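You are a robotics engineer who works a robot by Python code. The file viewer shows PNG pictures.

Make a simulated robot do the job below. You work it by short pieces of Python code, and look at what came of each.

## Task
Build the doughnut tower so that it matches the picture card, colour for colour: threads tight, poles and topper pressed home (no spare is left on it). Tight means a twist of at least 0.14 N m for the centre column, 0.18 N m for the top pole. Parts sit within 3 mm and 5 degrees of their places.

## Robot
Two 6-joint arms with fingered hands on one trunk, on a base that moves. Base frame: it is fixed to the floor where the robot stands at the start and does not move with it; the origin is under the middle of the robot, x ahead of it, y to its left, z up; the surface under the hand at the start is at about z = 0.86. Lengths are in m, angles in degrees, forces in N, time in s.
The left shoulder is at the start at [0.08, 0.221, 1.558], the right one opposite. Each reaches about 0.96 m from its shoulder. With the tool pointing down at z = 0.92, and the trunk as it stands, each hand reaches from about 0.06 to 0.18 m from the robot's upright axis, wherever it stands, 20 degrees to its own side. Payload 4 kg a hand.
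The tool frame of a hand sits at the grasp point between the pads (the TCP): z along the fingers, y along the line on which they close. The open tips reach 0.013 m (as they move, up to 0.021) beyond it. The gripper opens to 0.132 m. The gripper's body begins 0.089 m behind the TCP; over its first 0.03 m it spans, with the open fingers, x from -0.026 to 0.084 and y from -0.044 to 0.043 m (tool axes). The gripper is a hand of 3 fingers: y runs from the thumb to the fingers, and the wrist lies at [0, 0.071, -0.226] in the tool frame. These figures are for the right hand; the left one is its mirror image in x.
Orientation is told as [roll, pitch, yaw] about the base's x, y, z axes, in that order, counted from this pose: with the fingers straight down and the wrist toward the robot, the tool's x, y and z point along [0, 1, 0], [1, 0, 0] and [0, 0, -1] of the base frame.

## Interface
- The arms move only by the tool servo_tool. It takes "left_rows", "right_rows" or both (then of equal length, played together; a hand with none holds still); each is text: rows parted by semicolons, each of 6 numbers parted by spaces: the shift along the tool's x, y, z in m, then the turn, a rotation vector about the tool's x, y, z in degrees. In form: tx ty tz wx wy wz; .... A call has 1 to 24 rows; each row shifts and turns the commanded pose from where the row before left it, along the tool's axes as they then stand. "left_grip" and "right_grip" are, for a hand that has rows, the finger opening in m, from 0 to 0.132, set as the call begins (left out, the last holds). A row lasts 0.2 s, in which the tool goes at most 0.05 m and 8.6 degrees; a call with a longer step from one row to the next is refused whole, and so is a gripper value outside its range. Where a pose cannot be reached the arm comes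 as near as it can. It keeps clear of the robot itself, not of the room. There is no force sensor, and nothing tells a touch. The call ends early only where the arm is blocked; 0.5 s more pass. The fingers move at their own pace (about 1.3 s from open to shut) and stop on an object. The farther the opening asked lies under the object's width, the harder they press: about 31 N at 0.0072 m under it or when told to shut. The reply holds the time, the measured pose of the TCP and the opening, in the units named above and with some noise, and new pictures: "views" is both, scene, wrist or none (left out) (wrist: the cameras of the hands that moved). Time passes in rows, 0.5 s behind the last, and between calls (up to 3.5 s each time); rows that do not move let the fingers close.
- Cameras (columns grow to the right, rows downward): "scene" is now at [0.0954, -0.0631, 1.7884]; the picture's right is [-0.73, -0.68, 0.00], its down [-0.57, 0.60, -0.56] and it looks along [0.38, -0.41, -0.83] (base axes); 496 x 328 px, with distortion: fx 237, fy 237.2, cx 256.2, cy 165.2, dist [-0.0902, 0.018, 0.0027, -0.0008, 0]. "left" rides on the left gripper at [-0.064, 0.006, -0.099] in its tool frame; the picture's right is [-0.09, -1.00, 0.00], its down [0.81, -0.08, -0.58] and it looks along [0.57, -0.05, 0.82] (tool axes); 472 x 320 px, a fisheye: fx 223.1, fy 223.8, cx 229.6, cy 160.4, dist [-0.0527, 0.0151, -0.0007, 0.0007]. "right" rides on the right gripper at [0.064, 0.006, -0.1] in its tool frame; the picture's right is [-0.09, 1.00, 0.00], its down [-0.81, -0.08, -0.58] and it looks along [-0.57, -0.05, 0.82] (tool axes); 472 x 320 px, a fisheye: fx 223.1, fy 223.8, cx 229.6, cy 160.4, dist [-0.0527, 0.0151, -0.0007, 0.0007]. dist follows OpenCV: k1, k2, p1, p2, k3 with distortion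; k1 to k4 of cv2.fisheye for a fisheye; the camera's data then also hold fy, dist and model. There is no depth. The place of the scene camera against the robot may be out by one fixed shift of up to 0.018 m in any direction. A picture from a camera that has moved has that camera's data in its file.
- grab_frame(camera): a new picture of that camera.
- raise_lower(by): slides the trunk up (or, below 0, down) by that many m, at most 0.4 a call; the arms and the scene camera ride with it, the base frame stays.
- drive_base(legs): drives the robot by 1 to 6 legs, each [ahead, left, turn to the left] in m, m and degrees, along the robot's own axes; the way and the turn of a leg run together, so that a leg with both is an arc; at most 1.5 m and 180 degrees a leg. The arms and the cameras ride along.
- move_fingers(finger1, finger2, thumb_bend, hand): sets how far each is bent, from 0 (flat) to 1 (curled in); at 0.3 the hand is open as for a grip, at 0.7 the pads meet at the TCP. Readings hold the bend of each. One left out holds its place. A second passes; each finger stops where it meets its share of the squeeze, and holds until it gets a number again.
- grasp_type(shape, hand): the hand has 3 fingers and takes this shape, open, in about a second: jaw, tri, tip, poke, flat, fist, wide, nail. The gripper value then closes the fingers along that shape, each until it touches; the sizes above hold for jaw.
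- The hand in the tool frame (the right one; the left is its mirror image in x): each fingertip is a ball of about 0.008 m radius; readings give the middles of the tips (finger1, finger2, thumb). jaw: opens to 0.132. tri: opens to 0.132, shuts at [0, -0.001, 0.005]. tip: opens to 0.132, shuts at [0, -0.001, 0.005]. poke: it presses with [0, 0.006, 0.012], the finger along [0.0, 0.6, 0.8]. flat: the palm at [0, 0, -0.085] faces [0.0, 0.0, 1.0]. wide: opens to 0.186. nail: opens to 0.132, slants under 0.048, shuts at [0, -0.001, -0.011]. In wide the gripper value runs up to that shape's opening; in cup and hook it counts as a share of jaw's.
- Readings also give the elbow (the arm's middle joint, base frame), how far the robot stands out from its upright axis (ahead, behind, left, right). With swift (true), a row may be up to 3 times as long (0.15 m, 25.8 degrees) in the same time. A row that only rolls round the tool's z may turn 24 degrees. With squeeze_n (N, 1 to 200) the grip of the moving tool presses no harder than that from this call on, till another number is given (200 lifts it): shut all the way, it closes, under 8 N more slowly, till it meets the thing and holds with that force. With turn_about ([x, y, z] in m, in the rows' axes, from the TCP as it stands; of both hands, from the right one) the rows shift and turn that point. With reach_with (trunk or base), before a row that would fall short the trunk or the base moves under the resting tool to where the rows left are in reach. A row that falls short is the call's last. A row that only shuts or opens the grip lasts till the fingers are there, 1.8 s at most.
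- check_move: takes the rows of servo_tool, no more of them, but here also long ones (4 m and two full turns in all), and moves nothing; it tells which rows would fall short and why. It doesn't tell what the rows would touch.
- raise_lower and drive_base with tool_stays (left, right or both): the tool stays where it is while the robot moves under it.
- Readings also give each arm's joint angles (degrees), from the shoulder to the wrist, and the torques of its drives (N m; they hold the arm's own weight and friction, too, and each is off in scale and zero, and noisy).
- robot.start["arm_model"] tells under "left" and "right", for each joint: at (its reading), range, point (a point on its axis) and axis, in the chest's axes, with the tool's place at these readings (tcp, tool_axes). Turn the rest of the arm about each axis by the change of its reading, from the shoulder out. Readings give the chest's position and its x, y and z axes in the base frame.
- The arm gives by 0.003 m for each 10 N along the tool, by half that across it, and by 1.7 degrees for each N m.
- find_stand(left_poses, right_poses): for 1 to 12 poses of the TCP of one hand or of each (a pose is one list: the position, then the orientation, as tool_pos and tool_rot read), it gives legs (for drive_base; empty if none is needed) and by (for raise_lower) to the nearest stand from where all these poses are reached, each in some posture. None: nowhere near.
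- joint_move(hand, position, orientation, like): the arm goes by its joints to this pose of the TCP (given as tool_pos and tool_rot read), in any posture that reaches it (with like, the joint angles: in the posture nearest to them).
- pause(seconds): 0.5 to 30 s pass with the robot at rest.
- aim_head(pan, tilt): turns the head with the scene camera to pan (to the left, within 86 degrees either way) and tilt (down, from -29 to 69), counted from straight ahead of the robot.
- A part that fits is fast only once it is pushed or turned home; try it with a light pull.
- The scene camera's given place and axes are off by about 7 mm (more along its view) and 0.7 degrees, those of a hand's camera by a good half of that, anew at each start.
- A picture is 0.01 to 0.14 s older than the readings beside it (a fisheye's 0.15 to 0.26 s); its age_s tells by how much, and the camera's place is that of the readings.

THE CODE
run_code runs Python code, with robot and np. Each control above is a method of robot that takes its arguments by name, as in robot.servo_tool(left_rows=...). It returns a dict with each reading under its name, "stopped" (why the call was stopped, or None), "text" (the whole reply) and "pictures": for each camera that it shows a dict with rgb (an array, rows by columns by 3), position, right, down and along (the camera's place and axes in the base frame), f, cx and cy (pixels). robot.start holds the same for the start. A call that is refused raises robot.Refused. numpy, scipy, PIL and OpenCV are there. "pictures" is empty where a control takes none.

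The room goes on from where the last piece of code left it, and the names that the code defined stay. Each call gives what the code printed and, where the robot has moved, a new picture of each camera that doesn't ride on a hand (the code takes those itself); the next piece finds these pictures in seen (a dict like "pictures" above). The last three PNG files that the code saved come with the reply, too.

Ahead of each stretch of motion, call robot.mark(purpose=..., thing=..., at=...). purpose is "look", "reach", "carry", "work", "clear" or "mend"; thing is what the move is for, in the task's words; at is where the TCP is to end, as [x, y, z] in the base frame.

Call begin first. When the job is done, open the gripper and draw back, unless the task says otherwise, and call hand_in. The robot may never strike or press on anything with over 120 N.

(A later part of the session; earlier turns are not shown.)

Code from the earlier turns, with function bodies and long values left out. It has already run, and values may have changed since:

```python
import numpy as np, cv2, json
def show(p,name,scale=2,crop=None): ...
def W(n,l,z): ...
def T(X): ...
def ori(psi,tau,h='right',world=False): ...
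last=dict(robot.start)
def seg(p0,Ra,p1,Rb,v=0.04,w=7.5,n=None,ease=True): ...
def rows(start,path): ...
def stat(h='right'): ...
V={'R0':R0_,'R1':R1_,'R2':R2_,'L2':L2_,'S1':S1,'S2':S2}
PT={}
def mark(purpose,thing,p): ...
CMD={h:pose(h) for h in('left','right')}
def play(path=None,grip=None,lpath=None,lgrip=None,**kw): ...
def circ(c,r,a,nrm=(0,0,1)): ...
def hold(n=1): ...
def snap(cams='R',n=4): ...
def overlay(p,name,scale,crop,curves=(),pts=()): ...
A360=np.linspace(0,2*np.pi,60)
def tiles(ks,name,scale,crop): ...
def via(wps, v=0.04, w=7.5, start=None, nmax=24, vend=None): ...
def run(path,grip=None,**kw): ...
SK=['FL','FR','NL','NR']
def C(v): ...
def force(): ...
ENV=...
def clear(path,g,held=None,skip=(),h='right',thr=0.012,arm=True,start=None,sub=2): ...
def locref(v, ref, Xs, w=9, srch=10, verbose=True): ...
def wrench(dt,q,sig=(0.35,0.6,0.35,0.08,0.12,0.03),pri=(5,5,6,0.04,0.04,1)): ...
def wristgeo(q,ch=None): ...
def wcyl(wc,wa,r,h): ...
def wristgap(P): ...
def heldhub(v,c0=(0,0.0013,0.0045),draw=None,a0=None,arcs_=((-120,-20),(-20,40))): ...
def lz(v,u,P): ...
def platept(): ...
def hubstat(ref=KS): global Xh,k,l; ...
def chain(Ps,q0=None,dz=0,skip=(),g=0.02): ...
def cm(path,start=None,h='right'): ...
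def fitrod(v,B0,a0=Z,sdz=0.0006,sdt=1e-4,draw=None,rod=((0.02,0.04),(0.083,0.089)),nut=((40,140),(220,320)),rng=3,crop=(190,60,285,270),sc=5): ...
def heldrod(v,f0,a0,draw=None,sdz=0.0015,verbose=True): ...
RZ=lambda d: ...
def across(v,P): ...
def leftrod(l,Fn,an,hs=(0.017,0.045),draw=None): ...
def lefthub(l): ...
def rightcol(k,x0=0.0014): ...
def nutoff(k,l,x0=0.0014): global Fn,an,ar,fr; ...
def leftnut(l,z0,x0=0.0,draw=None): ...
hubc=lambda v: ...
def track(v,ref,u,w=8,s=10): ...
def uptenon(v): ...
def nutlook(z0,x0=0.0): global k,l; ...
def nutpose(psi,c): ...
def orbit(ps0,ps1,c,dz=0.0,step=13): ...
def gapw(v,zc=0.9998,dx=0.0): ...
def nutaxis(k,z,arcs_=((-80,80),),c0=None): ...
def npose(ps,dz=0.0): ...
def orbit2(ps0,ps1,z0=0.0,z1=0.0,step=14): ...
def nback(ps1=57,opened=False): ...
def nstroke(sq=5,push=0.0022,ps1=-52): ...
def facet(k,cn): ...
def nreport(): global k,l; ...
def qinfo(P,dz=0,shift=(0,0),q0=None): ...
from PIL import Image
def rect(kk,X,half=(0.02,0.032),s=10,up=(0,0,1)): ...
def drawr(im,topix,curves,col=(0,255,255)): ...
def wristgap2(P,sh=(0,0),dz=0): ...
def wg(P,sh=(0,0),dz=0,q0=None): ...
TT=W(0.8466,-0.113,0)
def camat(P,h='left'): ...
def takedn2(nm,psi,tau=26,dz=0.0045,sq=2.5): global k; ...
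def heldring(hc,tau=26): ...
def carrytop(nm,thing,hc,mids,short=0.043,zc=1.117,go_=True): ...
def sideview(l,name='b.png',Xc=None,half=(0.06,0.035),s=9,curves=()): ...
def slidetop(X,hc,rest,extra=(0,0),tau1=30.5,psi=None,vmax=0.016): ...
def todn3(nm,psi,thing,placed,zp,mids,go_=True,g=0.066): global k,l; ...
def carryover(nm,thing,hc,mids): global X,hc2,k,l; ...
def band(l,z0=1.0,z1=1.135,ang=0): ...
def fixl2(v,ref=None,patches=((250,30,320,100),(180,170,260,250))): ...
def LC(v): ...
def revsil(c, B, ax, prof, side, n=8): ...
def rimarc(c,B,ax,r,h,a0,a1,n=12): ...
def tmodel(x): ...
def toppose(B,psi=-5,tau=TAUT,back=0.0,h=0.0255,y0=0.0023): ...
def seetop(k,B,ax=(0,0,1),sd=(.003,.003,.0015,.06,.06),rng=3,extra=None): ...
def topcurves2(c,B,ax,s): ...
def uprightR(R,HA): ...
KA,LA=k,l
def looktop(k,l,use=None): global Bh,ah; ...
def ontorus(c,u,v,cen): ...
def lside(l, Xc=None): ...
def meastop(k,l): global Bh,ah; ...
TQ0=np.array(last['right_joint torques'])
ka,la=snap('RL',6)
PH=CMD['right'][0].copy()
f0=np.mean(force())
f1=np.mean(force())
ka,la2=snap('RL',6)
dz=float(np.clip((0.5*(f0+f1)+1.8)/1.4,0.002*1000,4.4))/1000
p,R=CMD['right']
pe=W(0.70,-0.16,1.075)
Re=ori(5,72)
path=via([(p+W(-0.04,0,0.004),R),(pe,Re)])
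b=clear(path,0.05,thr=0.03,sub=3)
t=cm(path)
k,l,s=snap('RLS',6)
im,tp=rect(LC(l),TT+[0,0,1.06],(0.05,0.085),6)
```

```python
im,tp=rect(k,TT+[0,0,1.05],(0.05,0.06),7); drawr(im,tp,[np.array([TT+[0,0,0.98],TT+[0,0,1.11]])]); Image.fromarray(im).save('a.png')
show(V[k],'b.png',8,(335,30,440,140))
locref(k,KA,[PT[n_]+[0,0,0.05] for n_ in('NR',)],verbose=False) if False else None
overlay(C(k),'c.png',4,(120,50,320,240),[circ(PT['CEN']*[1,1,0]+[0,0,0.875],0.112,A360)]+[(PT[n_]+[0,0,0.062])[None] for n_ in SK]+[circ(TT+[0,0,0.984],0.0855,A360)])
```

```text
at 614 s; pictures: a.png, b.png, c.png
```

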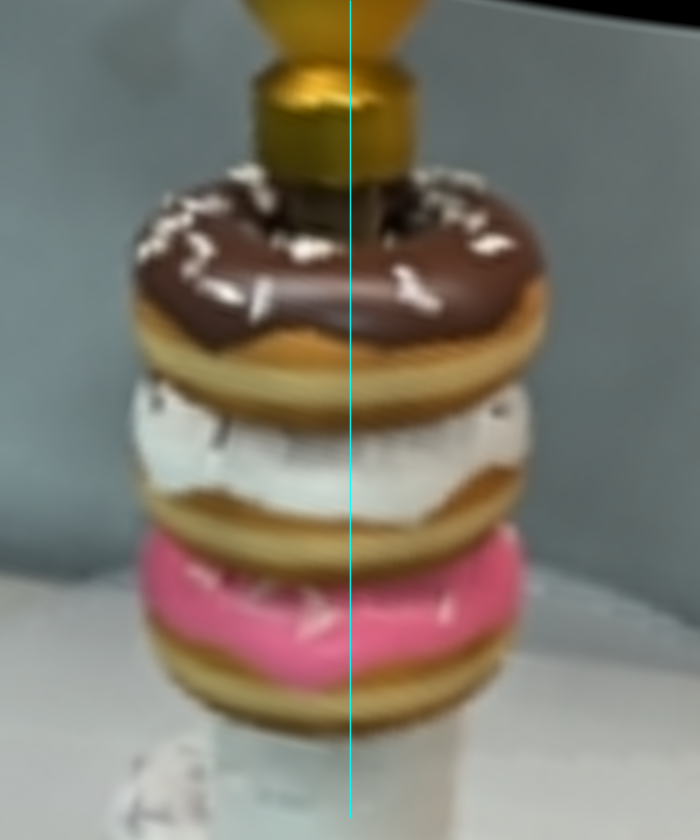

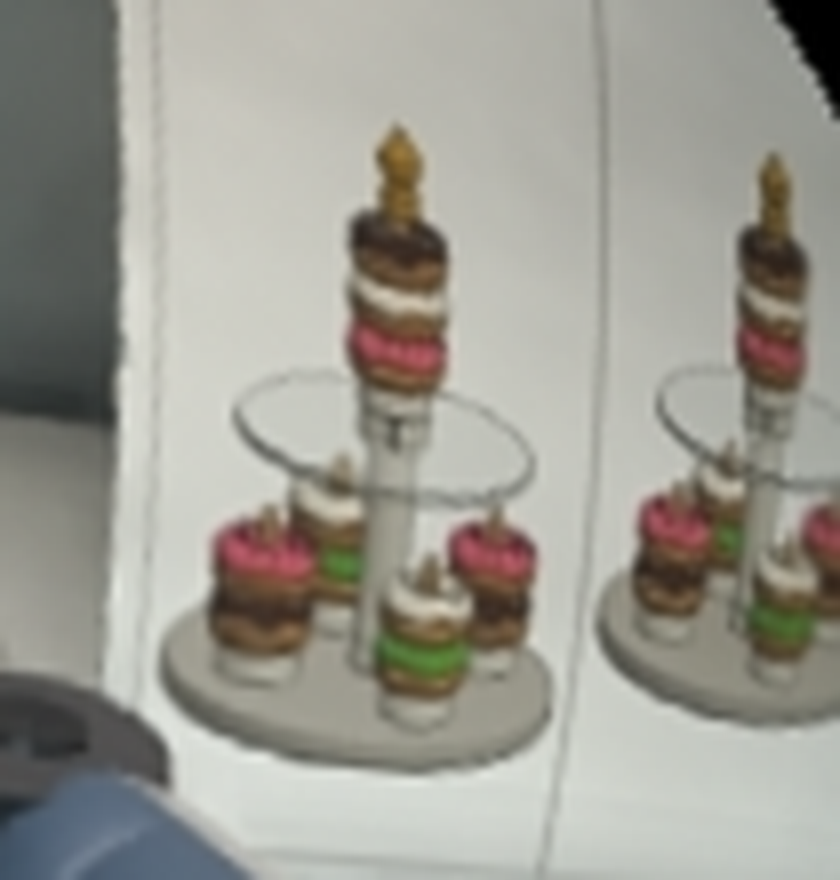

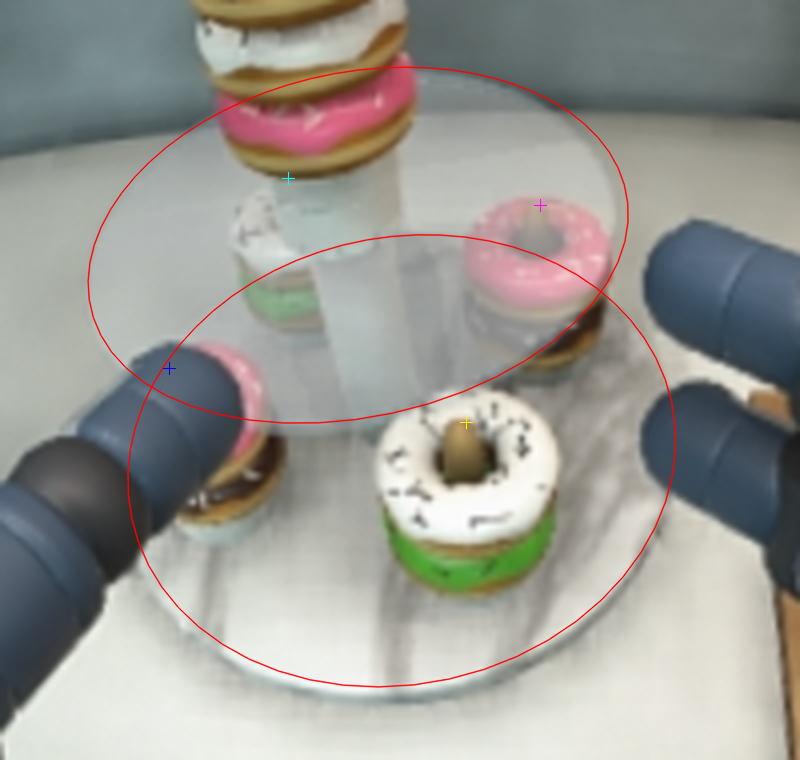

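```python
p,R=CMD['right']; pe=W(0.63,-0.28,1.08); Re=ori(5,65)
pl,Rl=CMD['left']; ple=W(0.72,0.15,1.08); Rle=ori(-30,78,'left')
n=7; path=seg(p,R,pe,Re,n=n); lpath=seg(pl,Rl,ple,Rle,n=n)
b=clear(path,0.08,thr=0.06); bl=clear(lpath,0.08,h='left',thr=0.06)
r=robot.check_move(right_rows=rows(CMD['right'],path),left_rows=rows(CMD['left'],lpath)); print(r['text'][:60])
assert r['text'].startswith('every') and min(v[0] for v in list(b.values())+list(bl.values()))>0.02
mark('clear','doughnut tower',pe)
play(path,0.08,lpath=lpath,lgrip=0.08); stat(); stat('left')
k,l,s=snap('RLS',6)
show(V[k],'a.png',2); show(V[l],'b.png',2); show(V[s],'c.png',4,(150,0,400,165))
```

```text
rows 7 near: nothing q_end [  2. -16. 125.  55. -61.  52.]
rows 7 near: nothing q_end [  31.   13.   85.   82. -103.   14.]
every row is in reach
left fingertips at the last pose, as n
right T [ 0.6296 -0.28    1.0753] psi,tau,roll [ 5.3 64.9 -0.3] err mm [-0.4  0.  -4.7] deg [0.29 0.13 0.3 ] gap 0.0793 q [2.6, -16.8, 0.0, 124.8, 56.0, -61.7, 50.5] chest z 1.4718 t 616.5
left T [0.7181 0.1511 1.0793] psi,tau,roll [-29.9  78.    0.1] err mm [-1.9  1.1 -0.7] deg [ 0.09 -0.05  0.1 ] gap 0.0809 q [30.8, 12.7, 0.0, 86.0, 82.4, -103.0, 14.5] chest z 1.4718 t 616.5
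at 617 s; pictures: scene, a.png, b.png, c.png
```

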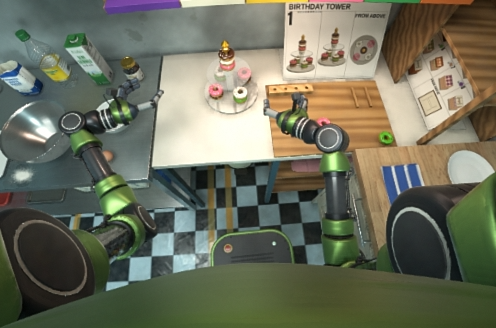

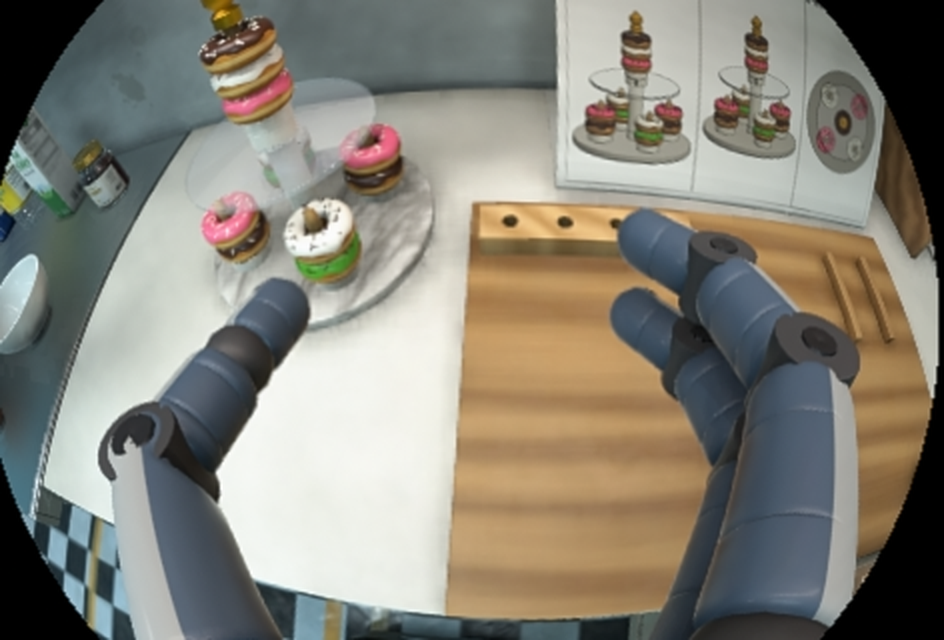

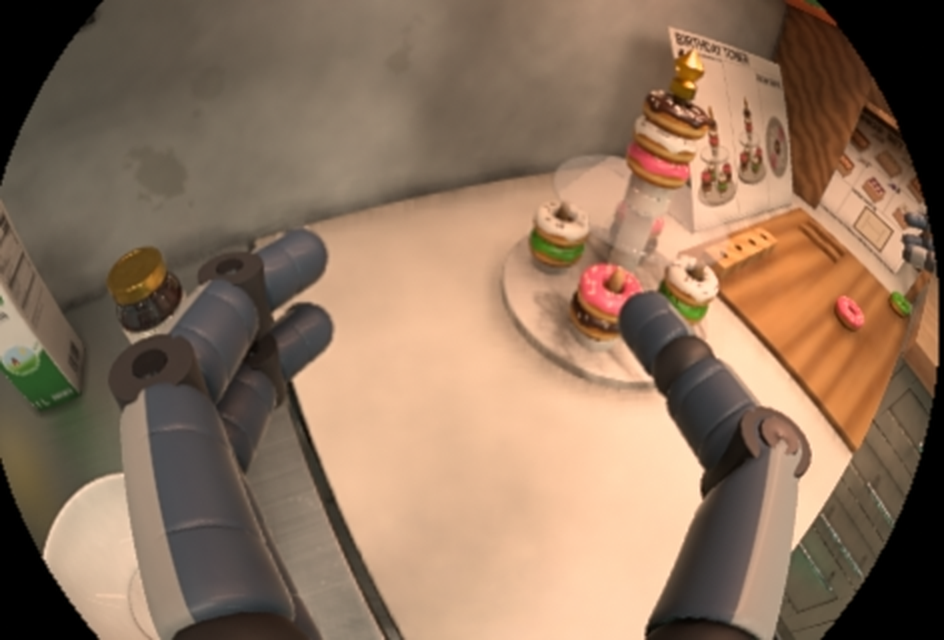

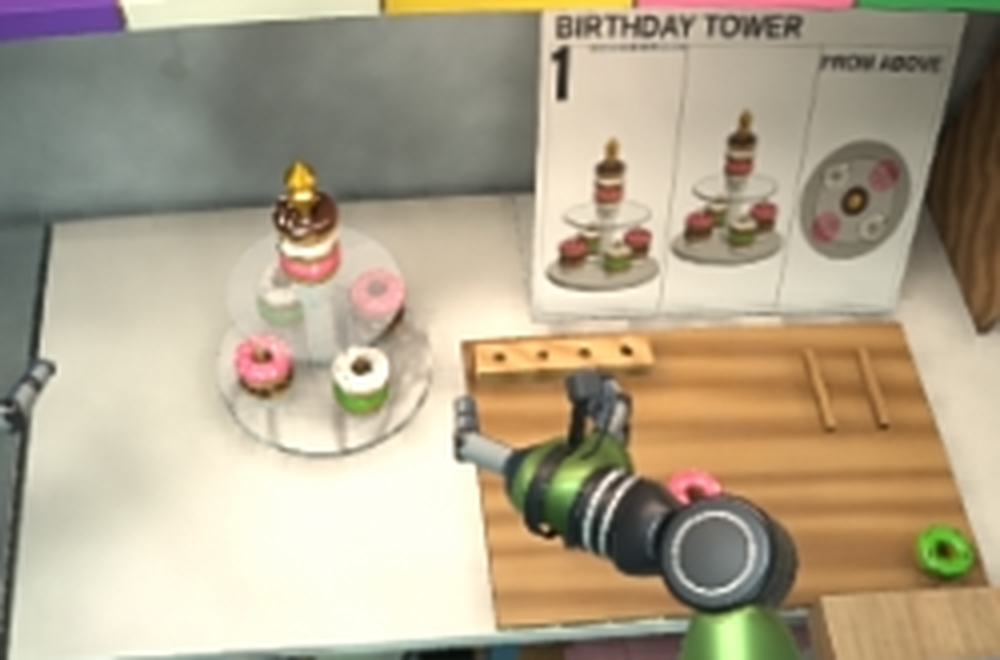

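Request:
hand_in()

```text
Handed in.
```

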